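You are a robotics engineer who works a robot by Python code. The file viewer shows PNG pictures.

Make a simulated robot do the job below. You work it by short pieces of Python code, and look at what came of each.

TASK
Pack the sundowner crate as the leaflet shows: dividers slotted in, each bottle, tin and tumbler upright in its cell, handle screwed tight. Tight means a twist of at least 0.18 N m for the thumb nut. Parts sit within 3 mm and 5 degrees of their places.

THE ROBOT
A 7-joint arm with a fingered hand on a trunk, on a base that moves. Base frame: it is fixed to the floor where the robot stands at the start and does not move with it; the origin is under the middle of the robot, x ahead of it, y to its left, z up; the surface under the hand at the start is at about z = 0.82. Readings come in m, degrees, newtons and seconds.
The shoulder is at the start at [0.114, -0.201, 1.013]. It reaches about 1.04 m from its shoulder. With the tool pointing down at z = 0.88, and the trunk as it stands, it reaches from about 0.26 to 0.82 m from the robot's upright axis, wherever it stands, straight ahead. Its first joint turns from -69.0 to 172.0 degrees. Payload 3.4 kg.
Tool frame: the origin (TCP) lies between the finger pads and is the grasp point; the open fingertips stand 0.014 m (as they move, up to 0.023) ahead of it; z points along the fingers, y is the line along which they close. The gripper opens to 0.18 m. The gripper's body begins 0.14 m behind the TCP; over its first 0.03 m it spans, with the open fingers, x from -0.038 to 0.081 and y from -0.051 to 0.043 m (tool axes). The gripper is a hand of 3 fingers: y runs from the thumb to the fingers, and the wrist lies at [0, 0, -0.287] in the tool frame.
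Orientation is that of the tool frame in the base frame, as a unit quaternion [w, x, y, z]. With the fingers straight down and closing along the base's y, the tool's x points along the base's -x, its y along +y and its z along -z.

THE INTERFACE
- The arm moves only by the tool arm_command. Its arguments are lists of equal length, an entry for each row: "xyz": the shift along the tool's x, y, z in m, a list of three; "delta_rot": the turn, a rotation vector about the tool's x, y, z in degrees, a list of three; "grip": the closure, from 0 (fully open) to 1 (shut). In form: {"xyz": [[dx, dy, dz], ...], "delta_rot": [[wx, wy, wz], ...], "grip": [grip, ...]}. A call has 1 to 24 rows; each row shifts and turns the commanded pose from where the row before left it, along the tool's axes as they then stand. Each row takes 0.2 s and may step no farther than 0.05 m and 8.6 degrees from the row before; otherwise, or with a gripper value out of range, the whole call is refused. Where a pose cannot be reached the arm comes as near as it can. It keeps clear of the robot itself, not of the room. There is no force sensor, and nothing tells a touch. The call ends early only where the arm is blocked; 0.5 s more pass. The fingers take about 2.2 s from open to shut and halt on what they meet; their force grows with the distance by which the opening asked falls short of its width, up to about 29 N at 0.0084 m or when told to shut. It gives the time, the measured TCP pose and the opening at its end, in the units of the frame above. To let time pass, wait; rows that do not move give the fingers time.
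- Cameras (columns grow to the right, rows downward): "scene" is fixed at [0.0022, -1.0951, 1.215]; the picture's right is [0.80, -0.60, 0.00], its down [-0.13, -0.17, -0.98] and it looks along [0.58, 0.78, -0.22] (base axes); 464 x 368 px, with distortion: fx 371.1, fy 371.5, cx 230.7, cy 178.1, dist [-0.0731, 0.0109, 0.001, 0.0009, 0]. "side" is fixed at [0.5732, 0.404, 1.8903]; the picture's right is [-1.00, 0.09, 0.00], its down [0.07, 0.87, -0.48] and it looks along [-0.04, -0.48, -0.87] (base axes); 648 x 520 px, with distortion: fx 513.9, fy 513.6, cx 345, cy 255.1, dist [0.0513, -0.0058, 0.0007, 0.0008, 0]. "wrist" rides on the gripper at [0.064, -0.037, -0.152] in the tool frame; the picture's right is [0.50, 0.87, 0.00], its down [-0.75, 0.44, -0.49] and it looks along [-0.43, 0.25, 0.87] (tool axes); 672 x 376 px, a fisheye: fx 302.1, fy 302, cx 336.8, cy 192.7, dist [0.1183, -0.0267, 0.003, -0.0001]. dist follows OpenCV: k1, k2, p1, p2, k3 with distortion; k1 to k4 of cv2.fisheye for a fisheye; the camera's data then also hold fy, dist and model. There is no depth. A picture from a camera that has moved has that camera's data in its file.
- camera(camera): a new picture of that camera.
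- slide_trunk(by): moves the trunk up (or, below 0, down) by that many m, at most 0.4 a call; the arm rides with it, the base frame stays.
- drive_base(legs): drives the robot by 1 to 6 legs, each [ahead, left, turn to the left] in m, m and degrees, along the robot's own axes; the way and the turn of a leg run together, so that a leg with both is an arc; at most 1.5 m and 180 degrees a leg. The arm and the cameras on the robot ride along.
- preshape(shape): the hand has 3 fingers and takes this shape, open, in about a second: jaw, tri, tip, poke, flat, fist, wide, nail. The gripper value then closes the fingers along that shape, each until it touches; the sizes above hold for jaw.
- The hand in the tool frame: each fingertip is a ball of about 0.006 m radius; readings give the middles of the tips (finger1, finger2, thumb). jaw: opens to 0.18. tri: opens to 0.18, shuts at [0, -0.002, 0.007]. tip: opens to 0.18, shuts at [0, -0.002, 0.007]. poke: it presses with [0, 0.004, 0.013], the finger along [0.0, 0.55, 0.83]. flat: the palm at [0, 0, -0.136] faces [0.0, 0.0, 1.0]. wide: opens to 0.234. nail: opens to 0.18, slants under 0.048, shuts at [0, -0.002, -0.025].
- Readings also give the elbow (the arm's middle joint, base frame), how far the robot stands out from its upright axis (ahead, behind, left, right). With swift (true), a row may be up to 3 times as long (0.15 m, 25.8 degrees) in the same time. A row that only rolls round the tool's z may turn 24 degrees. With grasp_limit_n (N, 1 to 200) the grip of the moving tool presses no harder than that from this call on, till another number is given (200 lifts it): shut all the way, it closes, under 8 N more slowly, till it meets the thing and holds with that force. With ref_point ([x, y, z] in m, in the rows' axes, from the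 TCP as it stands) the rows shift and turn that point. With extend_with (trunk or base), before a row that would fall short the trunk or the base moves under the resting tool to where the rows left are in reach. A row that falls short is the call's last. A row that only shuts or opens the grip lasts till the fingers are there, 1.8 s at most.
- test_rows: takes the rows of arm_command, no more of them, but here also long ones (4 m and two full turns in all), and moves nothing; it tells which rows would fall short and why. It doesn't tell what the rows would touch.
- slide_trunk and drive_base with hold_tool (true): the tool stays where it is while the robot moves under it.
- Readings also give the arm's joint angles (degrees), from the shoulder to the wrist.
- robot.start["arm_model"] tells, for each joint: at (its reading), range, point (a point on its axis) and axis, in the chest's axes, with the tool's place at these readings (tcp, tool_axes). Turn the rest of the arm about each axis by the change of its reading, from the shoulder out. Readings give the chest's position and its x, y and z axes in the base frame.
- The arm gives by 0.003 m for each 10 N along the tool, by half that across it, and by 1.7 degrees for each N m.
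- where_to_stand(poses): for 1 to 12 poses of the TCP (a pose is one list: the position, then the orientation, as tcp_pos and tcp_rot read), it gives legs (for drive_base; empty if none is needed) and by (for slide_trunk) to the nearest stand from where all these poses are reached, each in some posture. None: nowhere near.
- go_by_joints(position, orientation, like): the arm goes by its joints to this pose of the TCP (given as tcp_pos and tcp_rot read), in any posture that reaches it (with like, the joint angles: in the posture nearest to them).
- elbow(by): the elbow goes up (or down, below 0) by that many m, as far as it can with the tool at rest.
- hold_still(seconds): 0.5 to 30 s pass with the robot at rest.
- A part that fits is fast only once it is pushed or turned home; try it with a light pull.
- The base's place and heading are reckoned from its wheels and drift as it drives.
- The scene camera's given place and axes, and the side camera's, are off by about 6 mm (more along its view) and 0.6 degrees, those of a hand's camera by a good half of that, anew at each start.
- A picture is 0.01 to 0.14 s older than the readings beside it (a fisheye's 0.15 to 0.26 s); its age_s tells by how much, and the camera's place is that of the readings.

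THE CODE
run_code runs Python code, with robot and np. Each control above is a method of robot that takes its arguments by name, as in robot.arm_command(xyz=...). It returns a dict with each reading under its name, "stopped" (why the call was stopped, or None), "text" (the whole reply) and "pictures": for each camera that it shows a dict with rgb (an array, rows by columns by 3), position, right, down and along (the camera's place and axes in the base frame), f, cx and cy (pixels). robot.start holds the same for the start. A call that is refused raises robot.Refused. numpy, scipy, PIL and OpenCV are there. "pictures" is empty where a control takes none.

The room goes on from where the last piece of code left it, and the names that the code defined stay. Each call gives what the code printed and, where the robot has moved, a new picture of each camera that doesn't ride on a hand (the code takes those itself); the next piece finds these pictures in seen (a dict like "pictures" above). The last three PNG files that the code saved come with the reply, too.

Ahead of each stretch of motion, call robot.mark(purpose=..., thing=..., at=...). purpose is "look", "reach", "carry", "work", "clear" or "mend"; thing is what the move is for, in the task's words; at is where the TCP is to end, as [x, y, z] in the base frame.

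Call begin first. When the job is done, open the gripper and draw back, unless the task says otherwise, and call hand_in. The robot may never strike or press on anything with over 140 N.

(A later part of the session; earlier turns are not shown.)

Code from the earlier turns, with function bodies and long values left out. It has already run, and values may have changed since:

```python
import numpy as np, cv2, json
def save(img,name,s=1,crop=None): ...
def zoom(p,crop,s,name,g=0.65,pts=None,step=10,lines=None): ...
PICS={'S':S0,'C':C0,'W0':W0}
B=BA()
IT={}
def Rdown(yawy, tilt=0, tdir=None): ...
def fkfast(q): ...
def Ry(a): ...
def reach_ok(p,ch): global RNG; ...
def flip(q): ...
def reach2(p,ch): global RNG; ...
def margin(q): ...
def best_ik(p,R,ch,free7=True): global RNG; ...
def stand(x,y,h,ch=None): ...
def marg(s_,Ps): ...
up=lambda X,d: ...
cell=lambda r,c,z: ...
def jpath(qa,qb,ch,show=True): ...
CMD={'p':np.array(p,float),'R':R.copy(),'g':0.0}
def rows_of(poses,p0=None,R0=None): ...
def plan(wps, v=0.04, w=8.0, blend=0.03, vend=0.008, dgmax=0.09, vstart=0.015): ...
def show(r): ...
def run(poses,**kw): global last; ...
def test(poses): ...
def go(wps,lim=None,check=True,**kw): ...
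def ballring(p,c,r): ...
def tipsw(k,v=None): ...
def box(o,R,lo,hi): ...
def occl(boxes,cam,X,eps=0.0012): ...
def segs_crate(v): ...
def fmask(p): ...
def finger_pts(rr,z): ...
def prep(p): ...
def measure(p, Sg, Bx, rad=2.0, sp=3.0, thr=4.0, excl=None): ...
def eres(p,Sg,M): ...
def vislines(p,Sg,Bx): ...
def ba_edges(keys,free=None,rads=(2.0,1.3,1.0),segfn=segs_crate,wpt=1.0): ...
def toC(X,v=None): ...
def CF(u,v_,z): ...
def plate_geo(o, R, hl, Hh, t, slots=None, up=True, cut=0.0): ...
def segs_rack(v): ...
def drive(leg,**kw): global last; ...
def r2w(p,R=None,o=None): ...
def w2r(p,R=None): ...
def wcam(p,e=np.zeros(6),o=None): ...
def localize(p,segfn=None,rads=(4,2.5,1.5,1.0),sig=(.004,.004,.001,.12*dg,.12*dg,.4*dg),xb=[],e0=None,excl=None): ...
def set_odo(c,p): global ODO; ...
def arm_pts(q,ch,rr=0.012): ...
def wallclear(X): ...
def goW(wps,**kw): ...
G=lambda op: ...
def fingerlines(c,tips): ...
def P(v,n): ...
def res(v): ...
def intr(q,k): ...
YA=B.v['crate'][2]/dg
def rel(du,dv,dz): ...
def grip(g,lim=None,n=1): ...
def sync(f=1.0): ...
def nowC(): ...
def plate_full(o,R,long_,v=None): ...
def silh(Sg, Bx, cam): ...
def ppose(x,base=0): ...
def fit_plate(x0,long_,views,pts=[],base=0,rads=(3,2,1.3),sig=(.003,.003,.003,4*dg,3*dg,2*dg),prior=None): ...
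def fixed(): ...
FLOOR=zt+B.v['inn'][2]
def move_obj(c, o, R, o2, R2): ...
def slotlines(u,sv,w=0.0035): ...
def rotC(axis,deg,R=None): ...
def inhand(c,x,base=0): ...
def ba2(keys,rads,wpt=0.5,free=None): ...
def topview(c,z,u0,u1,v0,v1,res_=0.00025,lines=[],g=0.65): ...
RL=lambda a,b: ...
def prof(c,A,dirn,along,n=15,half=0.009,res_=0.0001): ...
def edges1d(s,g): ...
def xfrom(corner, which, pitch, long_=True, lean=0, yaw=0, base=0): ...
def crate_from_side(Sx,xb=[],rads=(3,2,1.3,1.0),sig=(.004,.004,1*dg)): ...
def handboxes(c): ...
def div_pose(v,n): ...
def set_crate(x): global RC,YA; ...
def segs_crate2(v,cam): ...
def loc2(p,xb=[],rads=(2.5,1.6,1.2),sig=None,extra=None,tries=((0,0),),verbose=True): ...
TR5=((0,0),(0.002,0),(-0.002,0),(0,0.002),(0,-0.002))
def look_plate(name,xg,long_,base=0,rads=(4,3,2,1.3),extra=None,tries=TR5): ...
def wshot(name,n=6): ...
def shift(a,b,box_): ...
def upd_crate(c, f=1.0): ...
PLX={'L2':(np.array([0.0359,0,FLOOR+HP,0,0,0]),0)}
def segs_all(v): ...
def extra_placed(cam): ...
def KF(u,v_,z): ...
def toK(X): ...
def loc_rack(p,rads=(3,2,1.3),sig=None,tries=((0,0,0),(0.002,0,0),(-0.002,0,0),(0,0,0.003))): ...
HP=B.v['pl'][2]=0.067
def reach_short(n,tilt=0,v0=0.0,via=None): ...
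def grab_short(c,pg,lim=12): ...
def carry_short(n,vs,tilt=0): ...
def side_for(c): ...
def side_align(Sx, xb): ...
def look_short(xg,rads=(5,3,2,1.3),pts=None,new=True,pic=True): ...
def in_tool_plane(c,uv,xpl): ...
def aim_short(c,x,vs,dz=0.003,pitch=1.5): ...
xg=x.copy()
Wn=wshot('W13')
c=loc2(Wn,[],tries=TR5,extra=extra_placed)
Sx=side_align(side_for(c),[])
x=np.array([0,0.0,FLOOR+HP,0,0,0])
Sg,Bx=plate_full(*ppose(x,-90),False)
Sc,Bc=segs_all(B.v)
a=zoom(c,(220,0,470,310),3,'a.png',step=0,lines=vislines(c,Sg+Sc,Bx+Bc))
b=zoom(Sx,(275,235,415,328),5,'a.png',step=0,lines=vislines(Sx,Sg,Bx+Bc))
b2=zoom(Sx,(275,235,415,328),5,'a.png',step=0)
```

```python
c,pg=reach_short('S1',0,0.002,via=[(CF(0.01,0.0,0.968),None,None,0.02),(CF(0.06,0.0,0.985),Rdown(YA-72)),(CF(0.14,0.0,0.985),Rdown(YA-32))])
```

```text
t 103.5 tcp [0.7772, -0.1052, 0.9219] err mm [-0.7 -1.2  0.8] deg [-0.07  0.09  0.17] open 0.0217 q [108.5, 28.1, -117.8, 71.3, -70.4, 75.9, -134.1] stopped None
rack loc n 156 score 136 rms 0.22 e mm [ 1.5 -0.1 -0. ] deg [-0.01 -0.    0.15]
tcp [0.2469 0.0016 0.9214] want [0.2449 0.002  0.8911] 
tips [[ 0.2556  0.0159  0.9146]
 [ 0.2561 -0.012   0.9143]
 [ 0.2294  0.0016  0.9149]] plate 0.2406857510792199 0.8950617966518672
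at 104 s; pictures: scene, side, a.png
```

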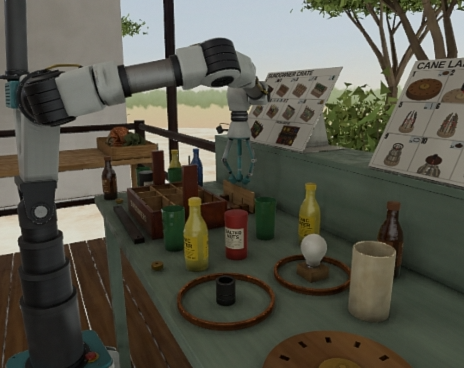

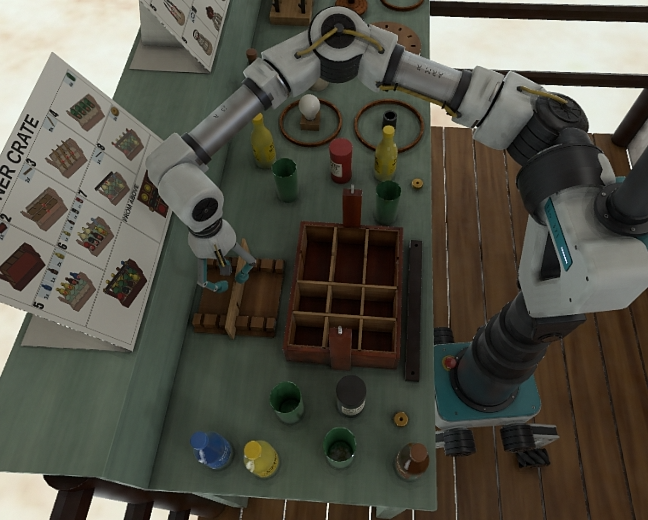

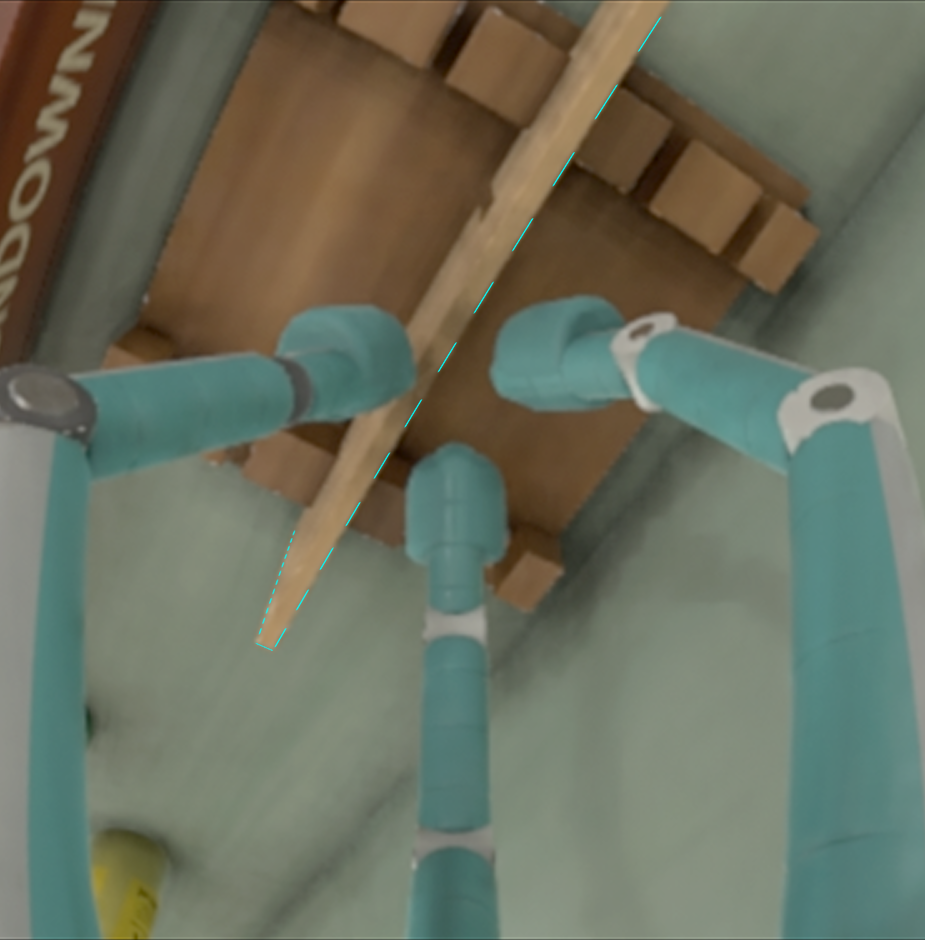

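```python
grab_short(c,pg)
carry_short('S1',-0.0719)
c,x=look_short(np.array([-0.001,-0.0735,0.984,0,0,0]))
```

```text
t 104.7 tcp [0.7768, -0.1047, 0.8913] err mm [ 0.9 -1.4  0.6] deg [-0.06  0.25  0.17] open 0.0217 q [106.6, 27.8, -119.4, 71.5, -70.9, 72.9, -133.8] stopped None
t 106.0 tcp [0.7768, -0.1048, 0.8912] err mm [ 0.9 -1.5  0.5] deg [0.02 0.32 0.09] open 0.0057 q [106.6, 27.8, -119.4, 71.5, -70.9, 72.8, -133.8] stopped None
[[0.0047, 0.0046, 0.0079], [-0.0105, 0.0044, 0.0069], [-0.0002, -0.0125, 0.0085]]
t 111.1 tcp [0.5238, -0.1502, 0.9776] err mm [ 0.7 -2.9 -0.4] deg [0.01 0.11 0.11] open 0.0071 q [128.9, 51.7, -124.0, 123.5, -74.4, 75.1, -17.8] stopped None
[[0.0033, 0.004, 0.007], [-0.0044, 0.004, 0.0059], [0.0004, -0.0106, 0.0058]]
loc n 828 score 501 rms 0.4 e(crate) mm [ 1.9  0.3 -1.7] deg [-0.2   0.17 -0.05]
side nudge mm [0.1 0.1] 0.03 389
[(252, np.float64(0.21))] sd [0.0005 0.0002 0.001  0.0089 0.0022 0.0019]
top mid [-0.0007 -0.0739  0.9805] pitch,lean,yaw [-0.12  1.25 -0.33] bottom ends [ 0.107  -0.073   0.9133] [-0.1086 -0.0718  0.9138]
[(252, np.float64(0.24)), (113, np.float64(0.22))] sd [0.0004 0.0001 0.0004 0.0051 0.0014 0.0012]
top mid [ 0.0003 -0.0739  0.9802] pitch,lean,yaw [-0.57  1.33 -0.43] bottom ends [ 0.1074 -0.0732  0.9121] [-0.1082 -0.0716  0.9143]
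in hand [-0.0021 -0.0021 -0.0039] [-0.12  1.49 -0.52]
tcp [ 0.0024 -0.076   0.9762] thumb knuckle [ 0.0051 -0.0141  1.039 ]
at 111 s; pictures: scene, side, a.png
```

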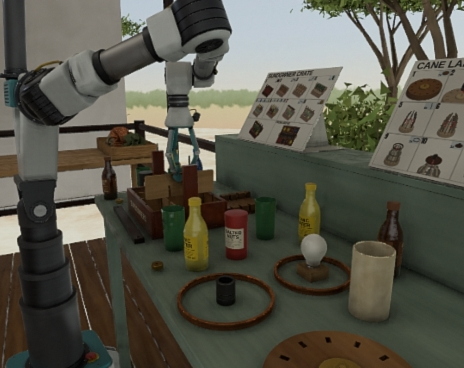

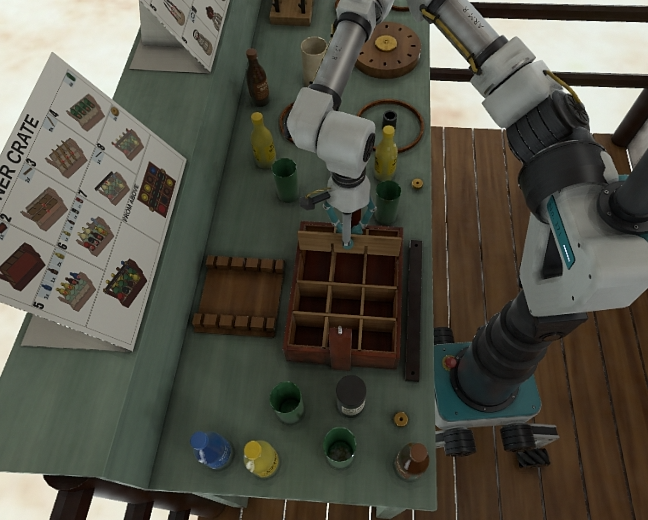

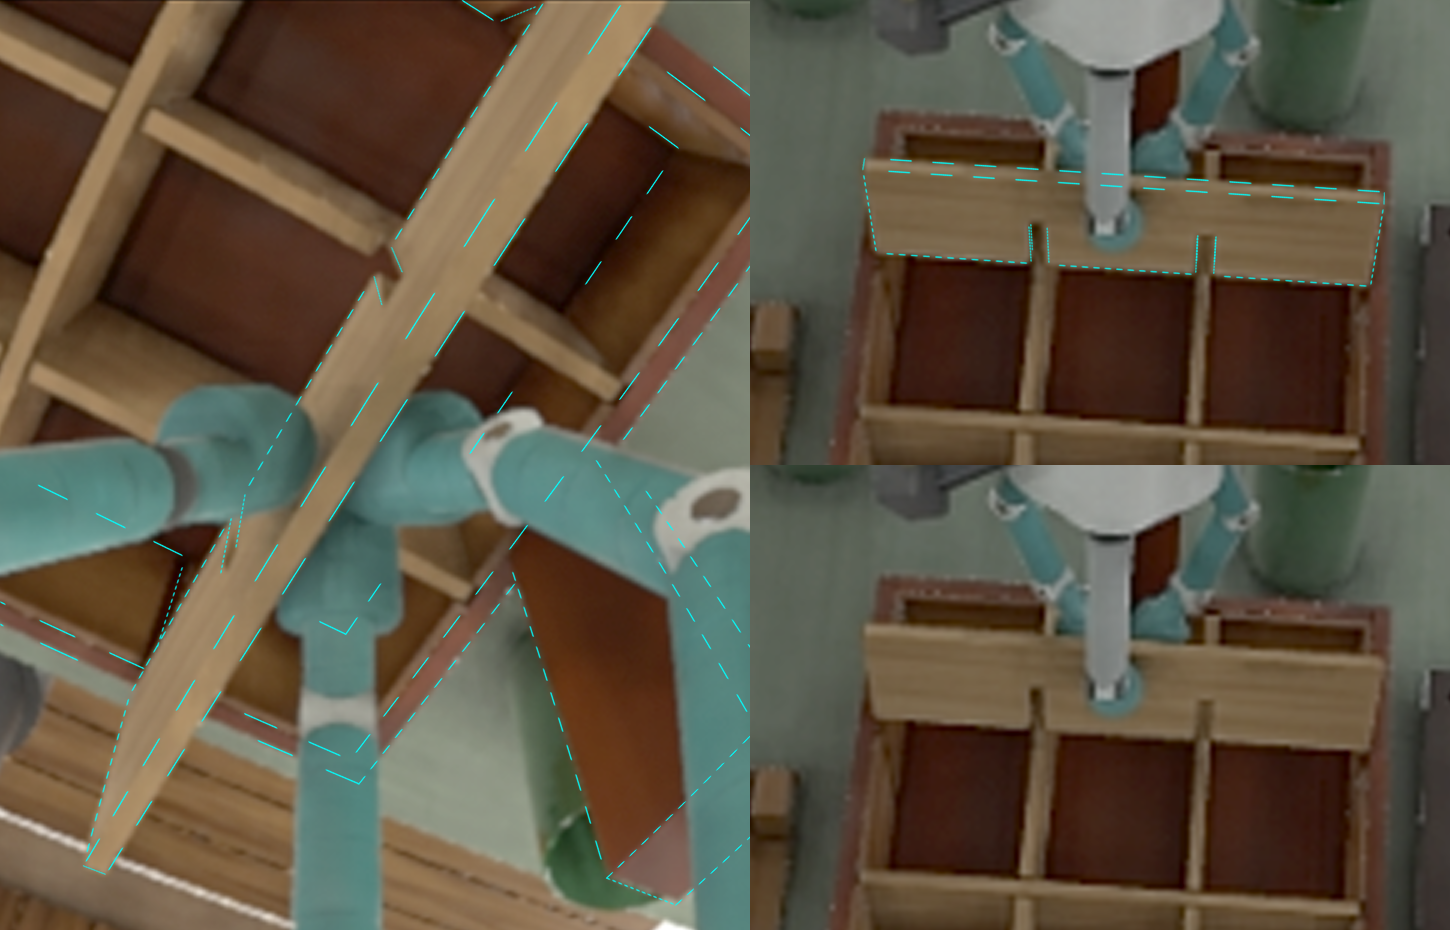

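```python
xt=aim_short(c,x,-0.0719)
c,x=look_short(xt)
```

```text
t 112.1 tcp [0.5216, -0.1473, 0.9683] err mm [-0.5 -2.2 -1.2] deg [-0.11 -0.1   0.03] open 0.0071 q [128.7, 49.9, -124.2, 125.3, -77.5, 74.2, -14.2] stopped None
loc n 864 score 530 rms 0.41 e(crate) mm [ 0.9 -0.3 -1.6] deg [0.31 0.48 0.17]
side nudge mm [0.  0.2] -0.0 371
[(251, np.float64(0.21))] sd [0.0006 0.0003 0.001  0.0092 0.0022 0.002 ]
top mid [-0.0033 -0.0717  0.9706] pitch,lean,yaw [1.83 0.47 0.23] bottom ends [ 0.1066 -0.0707  0.9071] [-0.1089 -0.0715  0.9002]
[(252, np.float64(0.21)), (106, np.float64(0.24))] sd [0.0004 0.0001 0.0005 0.0053 0.0014 0.0012]
top mid [-0.0008 -0.0714  0.9719] pitch,lean,yaw [1.57 0.38 0.15] bottom ends [ 0.1088 -0.0706  0.9079] [-0.1067 -0.0712  0.902 ]
in hand [-0.0021 -0.0021 -0.004 ] [-0.17  1.42 -0.47]
tcp [ 0.0014 -0.0735  0.968 ] thumb knuckle [ 0.0012 -0.0106  1.0298]
at 112 s; pictures: scene, side, a.png
```

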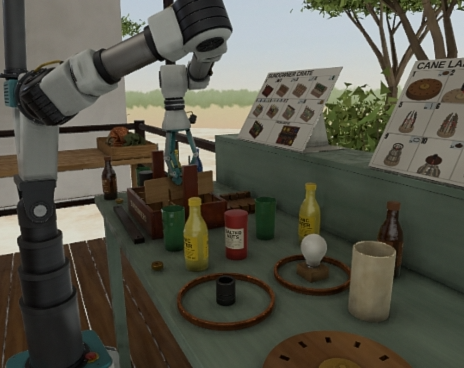

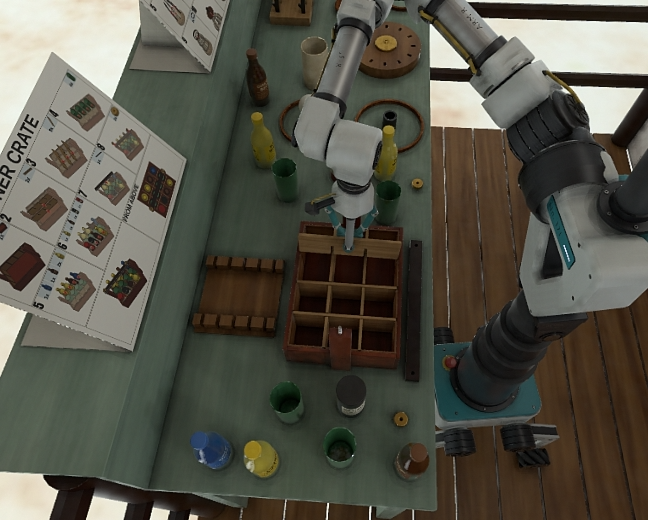

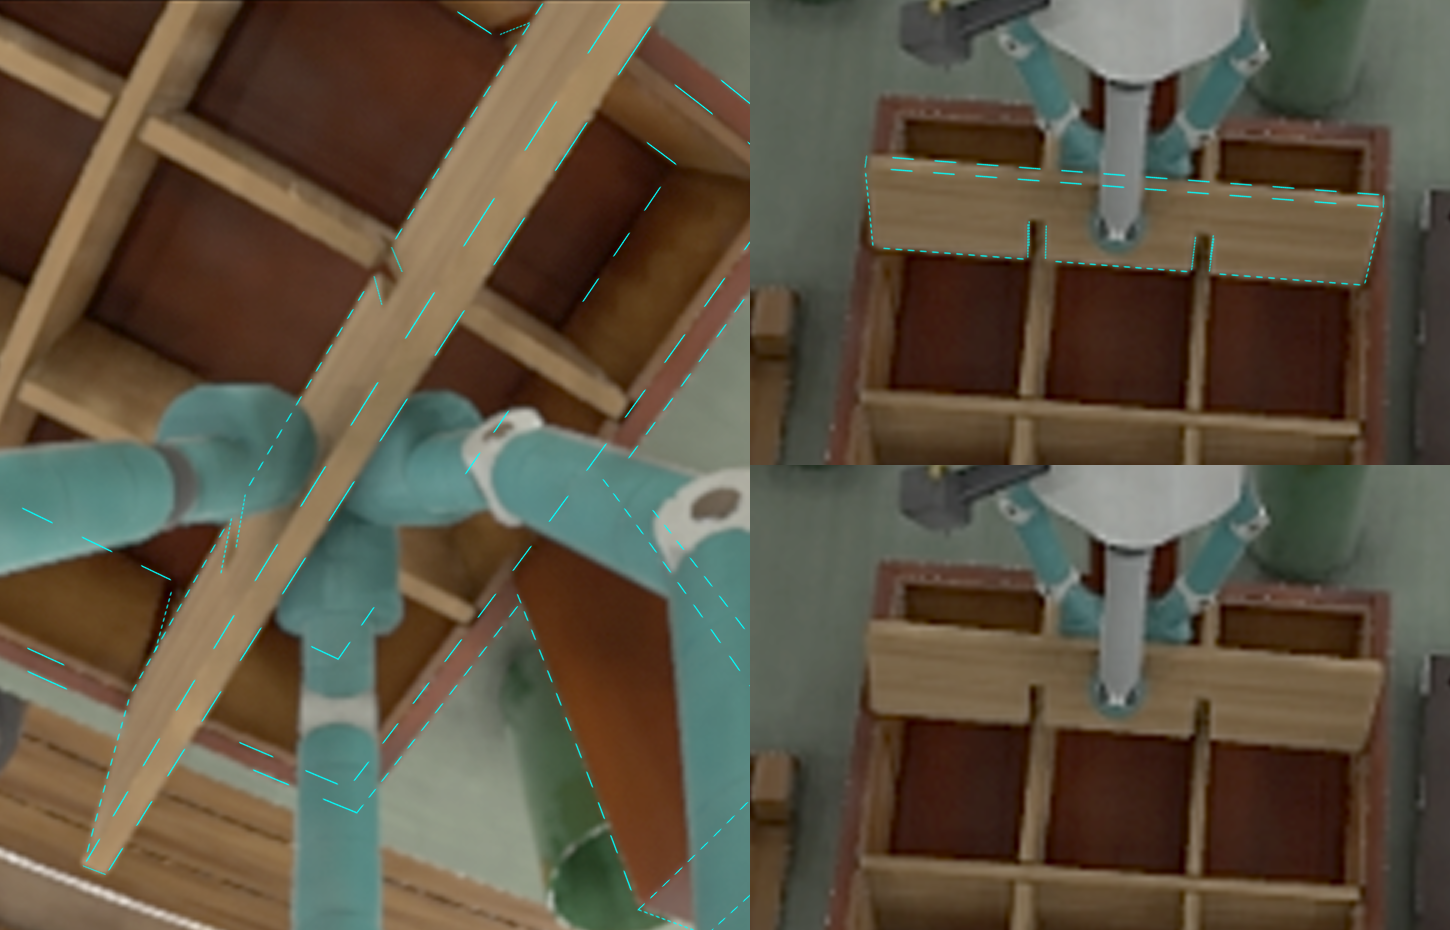

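```python
robot.mark(purpose='carry',thing='short divider',at=[float(a) for a in CF(0,-0.074,0.948)])
go([(rel(-0.0002,-0.0003,-0.0062),)],v=0.0018,vstart=0.0015,vend=0.0015,check=False)
xg=x.copy();xg[0]-=0.0002;xg[1]-=0.0006;xg[2]-=0.0062
c,x=look_short(xg)
```

```text
t 113.2 tcp [0.5217, -0.1475, 0.9639] err mm [-0.1 -2.1  0.6] deg [-0.11 -0.1   0.03] open 0.0071 q [128.2, 49.9, -124.4, 125.4, -78.1, 73.8, -13.9] stopped None
loc n 885 score 534 rms 0.41 e(crate) mm [ 2.7  1.2 -0.7] deg [ 0.13  0.11 -0.05]
side nudge mm [-0.   0.1] -0.01 367
[(251, np.float64(0.22))] sd [0.0005 0.0003 0.001  0.009  0.0022 0.002 ]
top mid [-0.0036 -0.0715  0.9661] pitch,lean,yaw [ 2.01  0.34 -0.02] bottom ends [ 0.1065 -0.0711  0.9029] [-0.109  -0.071   0.8953]
[(253, np.float64(0.21)), (108, np.float64(0.2))] sd [0.0004 0.0001 0.0004 0.0053 0.0014 0.0012]
top mid [-0.001  -0.0712  0.9674] pitch,lean,yaw [ 1.64  0.25 -0.11] bottom ends [ 0.1087 -0.0711  0.9035] [-0.1068 -0.0707  0.8973]
in hand [-0.002  -0.002  -0.0038] [-0.3   1.46 -0.51]
tcp [ 0.0012 -0.0733  0.9637] thumb knuckle [ 0.001  -0.0102  1.0254]
at 113 s; pictures: scene, side, a.png
```

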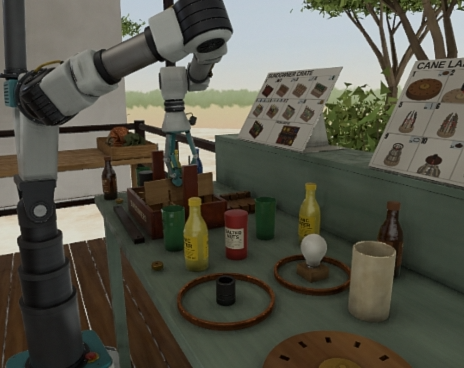

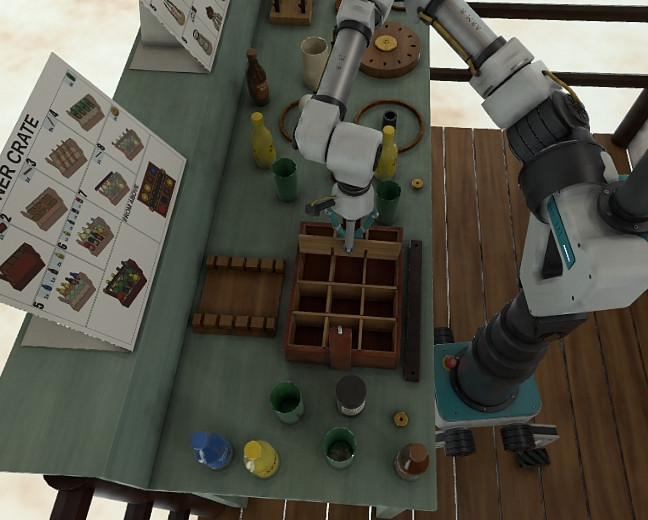

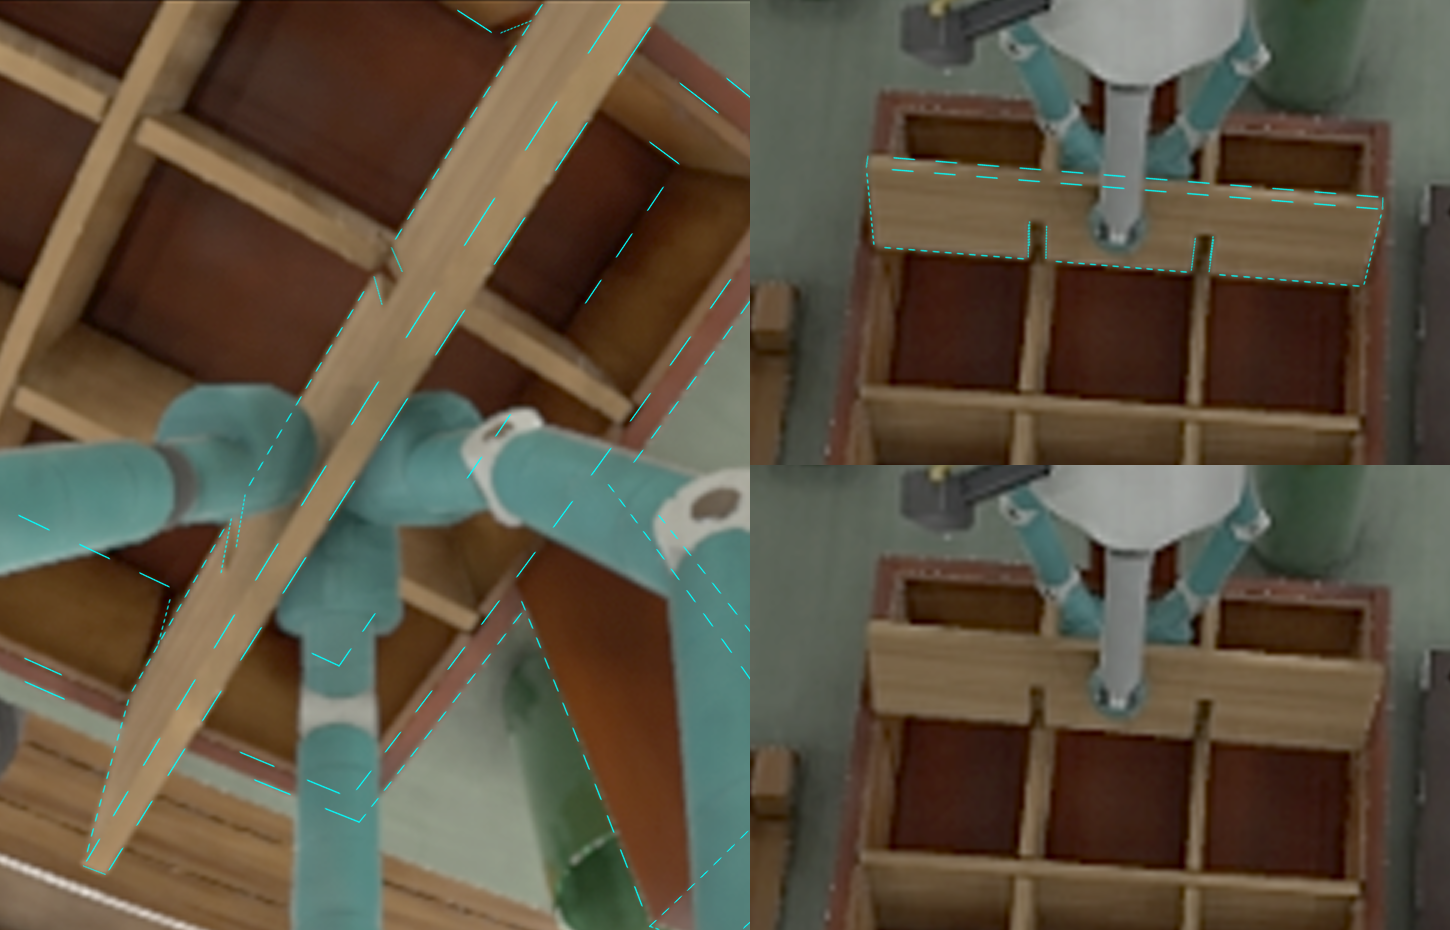

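```python
go([(rel(-0.0002,-0.0003,-0.008),)],v=0.0018,vstart=0.0012,vend=0.0015,check=False)
xg=x.copy();xg[1]-=0.0005;xg[2]-=0.008
c,x=look_short(xg)
```

```text
t 114.5 tcp [0.5229, -0.1479, 0.9546] err mm [ 1.3 -2.3 -0.7] deg [-0.11 -0.1   0.03] open 0.0071 q [127.2, 49.9, -124.7, 125.5, -79.2, 73.2, -13.5] stopped None
loc n 887 score 522 rms 0.42 e(crate) mm [ 1.1  1.7 -0.8] deg [ 0.05  0.25 -0.04]
side nudge mm [-0.   0.1] -0.03 364
[(253, np.float64(0.23))] sd [0.0005 0.0002 0.0009 0.0094 0.0021 0.002 ]
top mid [-0.0011 -0.0706  0.9604] pitch,lean,yaw [ 2.04 -0.66 -0.05] bottom ends [ 0.109  -0.0714  0.8973] [-0.1064 -0.0713  0.8897]
[(253, np.float64(0.22)), (105, np.float64(0.23))] sd [0.0004 0.0001 0.0005 0.0054 0.0014 0.0012]
top mid [-0.0012 -0.0707  0.9599] pitch,lean,yaw [ 1.83 -0.59 -0.1 ] bottom ends [ 0.1087 -0.0716  0.8963] [-0.1068 -0.0713  0.8895]
in hand [-0.0017 -0.0024 -0.0047] [-0.1   0.7  -0.54]
tcp [ 0.0007 -0.0732  0.9553] thumb knuckle [ 0.0005 -0.0101  1.0168]
at 114 s; pictures: scene, side, a.png
```

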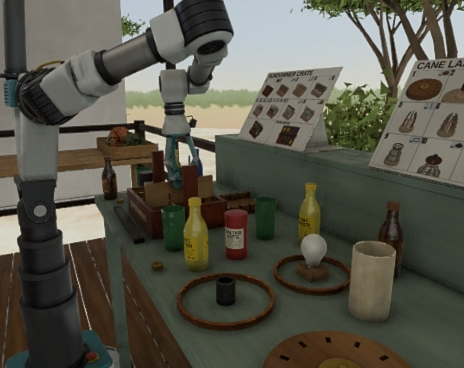

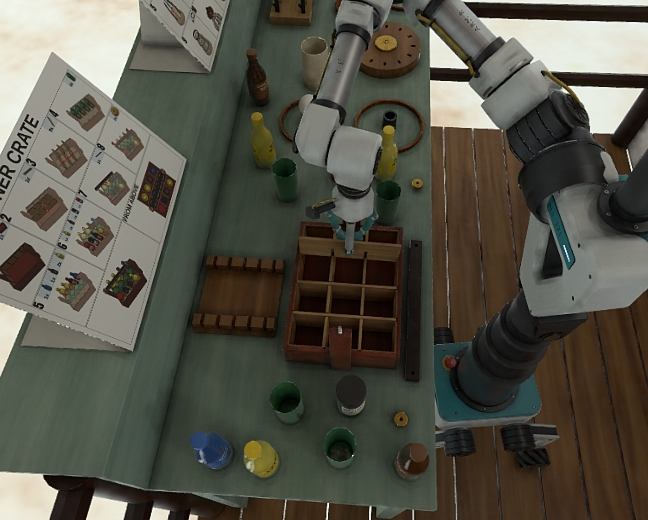

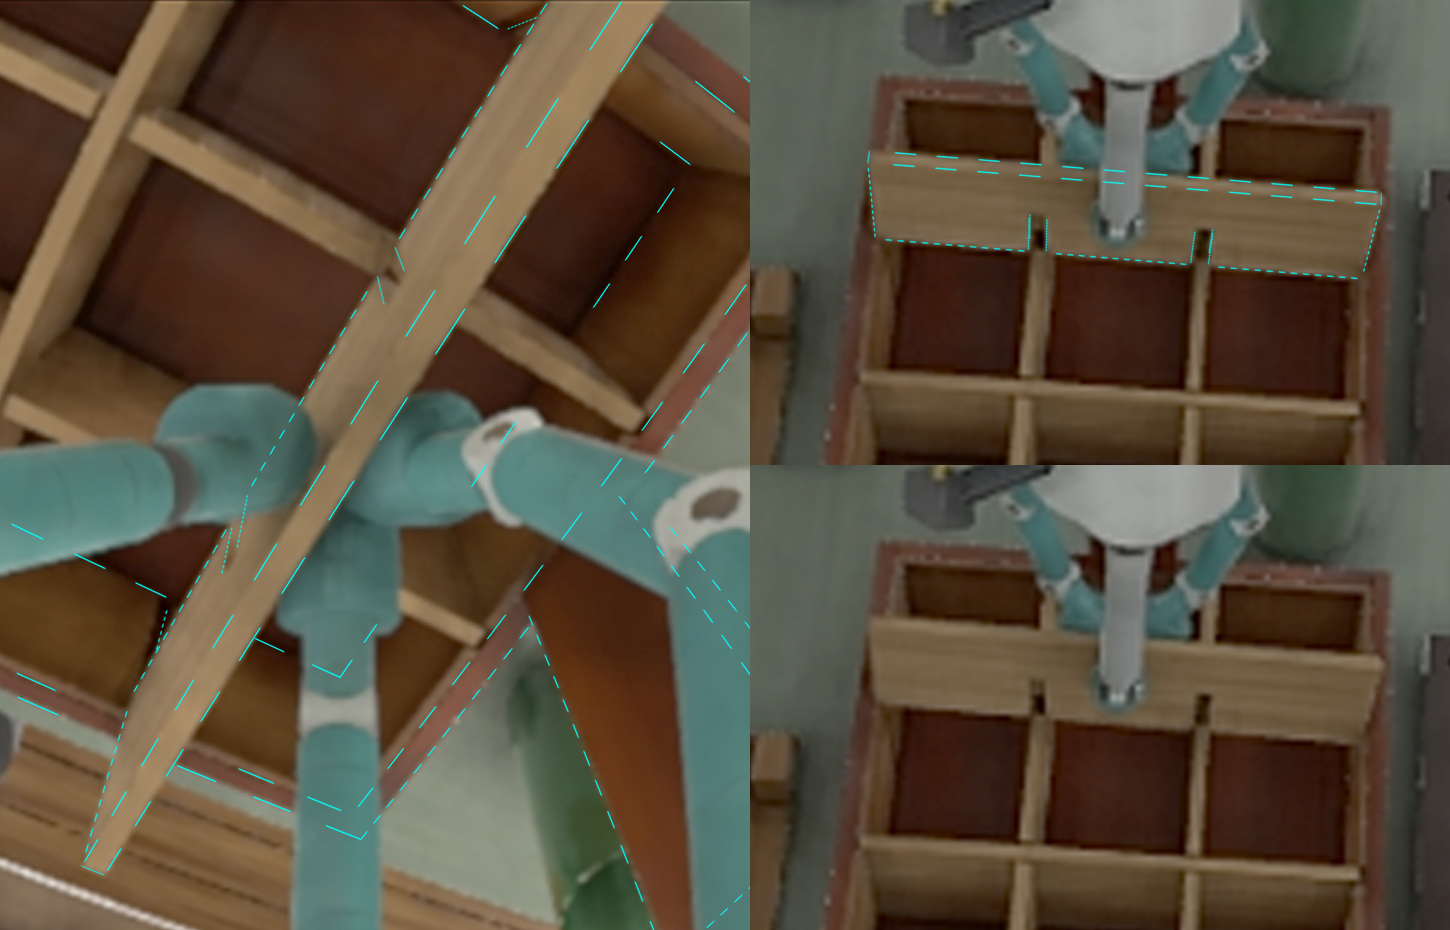

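```python
go([(rel(-0.0003,-0.0004,-0.008),)],v=0.0018,vstart=0.0012,vend=0.0018,check=False)
xg=x.copy();xg[1]-=0.0004;xg[2]-=0.008
c,x=look_short(xg)
```

```text
t 116.0 tcp [0.521, -0.1469, 0.9477] err mm [-0.2 -0.9  0.4] deg [-0.11 -0.1   0.03] open 0.007 q [126.3, 49.7, -125.0, 125.6, -80.2, 72.5, -13.0] stopped None
loc n 906 score 527 rms 0.42 e(crate) mm [ 1.5  1.9 -0.1] deg [ 0.11  0.25 -0.2 ]
side nudge mm [-0.   0.1] -0.04 361
[(245, np.float64(0.21))] sd [0.0005 0.0002 0.0009 0.0101 0.0021 0.0021]
top mid [-0.0011 -0.0705  0.9513] pitch,lean,yaw [ 1.92 -1.05 -0.11] bottom ends [ 0.1088 -0.0719  0.888 ] [-0.1066 -0.0716  0.8808]
[(246, np.float64(0.2)), (101, np.float64(0.23))] sd [0.0004 0.0001 0.0005 0.0057 0.0014 0.0013]
top mid [-0.0013 -0.0705  0.9513] pitch,lean,yaw [ 2.03 -1.04 -0.1 ] bottom ends [ 0.1088 -0.0719  0.8882] [-0.1066 -0.0716  0.8806]
in hand [-0.0017 -0.0026 -0.0045] [ 0.08  0.24 -0.45]
tcp [ 0.0006 -0.0732  0.947 ] thumb knuckle [ 0.0004 -0.0101  1.0086]
at 116 s; pictures: scene, side, a.png
```

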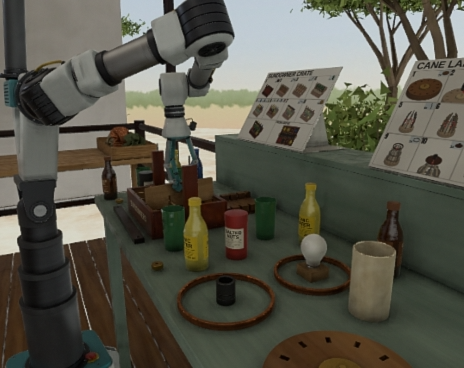

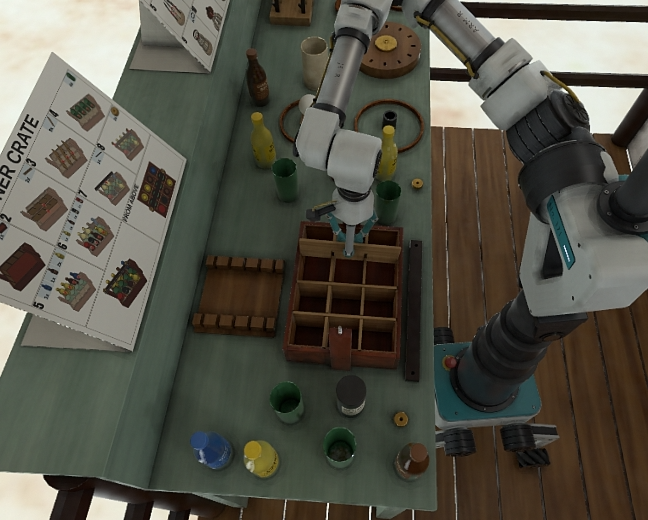

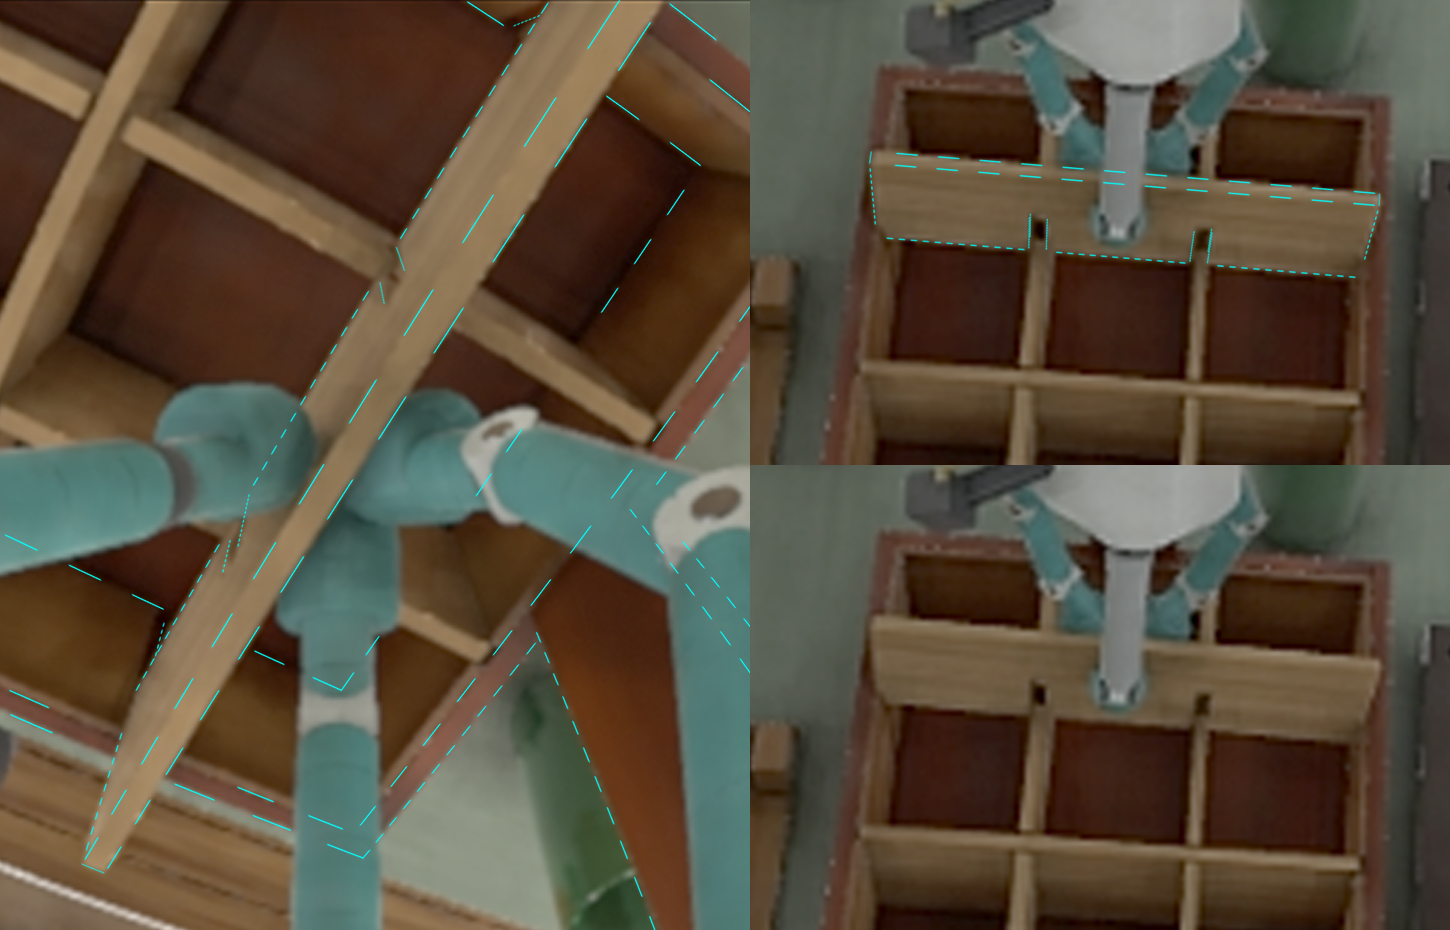

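```python
robot.mark(purpose='clear',thing='short divider',at=[float(a) for a in r2w(CMD['p'])])
grip(G(0.021))
PLX['S1']=(np.array([0,-0.0719,FLOOR+HP,0,0,0]),-90)
Wn=wshot('W13');c=loc2(Wn,[],tries=TR5,extra=extra_placed);Sx=side_align(side_for(c),[])
x=PLX['S1'][0];Sg,Bx=plate_full(*ppose(x,-90),False);Sc,Bc=segs_all(B.v)
a=zoom(c,(220,0,470,310),3,'a.png',step=0,lines=vislines(c,Sg+Sc,Bx+Bc));b=zoom(Sx,(275,205,415,298),5,'a.png',step=0,lines=vislines(Sx,Sg,Bx+Bc));b2=zoom(Sx,(275,205,415,298),5,'a.png',step=0)
save(np.hstack([a,np.vstack([b,b2])]),'a.png')
```

```text
t 117.1 tcp [0.5211, -0.147, 0.9478] err mm [-0.1 -1.   0.5] deg [-0.11 -0.1   0.03] open 0.0218 q [126.3, 49.7, -125.0, 125.6, -80.2, 72.5, -13.0] stopped None
loc n 1086 score 608 rms 0.48 e(crate) mm [ 1.8  1.7 -1. ] deg [ 0.06  0.32 -0.17]
side nudge mm [0.  0.1] -0.0 424
at 117 s; pictures: scene, side, a.png
```

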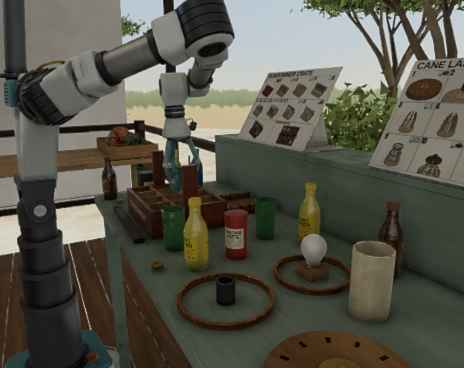

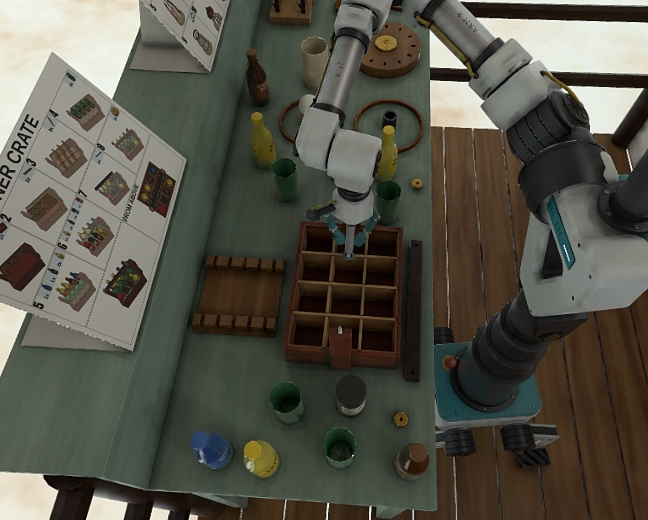

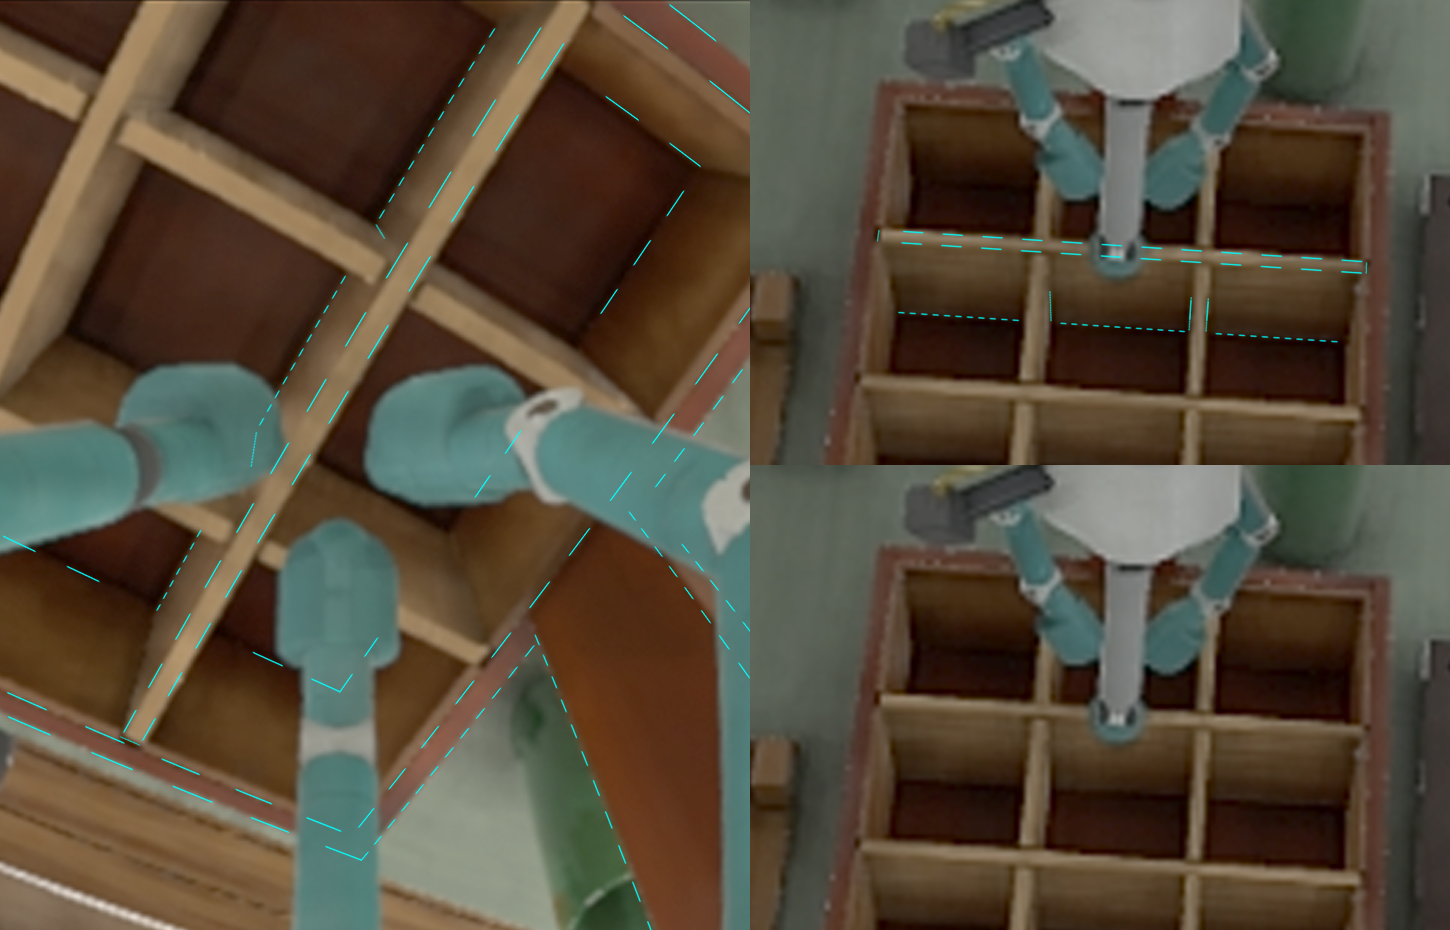

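```python
S,C=fixed()
print(IT)
print(list(PICS.keys()))
a=zoom(S,(180,360,440,500),5,'a.png',step=0)
b=zoom(C,(140,165,420,295),5,'b.png',step=0)
c_=zoom(S,(230,35,440,235),5,'c.png',step=0)
```

```text
{'brR': array([ 0.7202, -0.713 ,  0.9878]), 'yRf': array([ 0.7082, -0.4911,  0.9883]), 'yRn': array([ 0.4056, -0.4233,  0.9886]), 'red': array([ 0.5162, -0.4289,  0.9345]), 'tRf': array([ 0.6536, -0.381 ,  0.9311]), 'tRn': array([ 0.4173, -0.2944,  0.9307]), 'brL': array([0.4451, 0.2748, 0.9862]), 'yL': array([0.7162, 0.247 , 0.9892]), 'blue': array([0.8045, 0.2239, 0.9869]), 'tLf': array([0.6651, 0.1541, 0.9311]), 'tLn': array([0.5724, 0.2435, 0.9311]), 'black': array([0.5445, 0.1527, 0.9345])}
['S', 'C', 'W0', 'W1', 'W2', 'W3', 'W4', 'W5', 'W6', 'W7', 'W8', 'W9', 'W10', 'W11', 'W12', 'W13']
at 117 s; pictures: a.png, b.png, c.png
```

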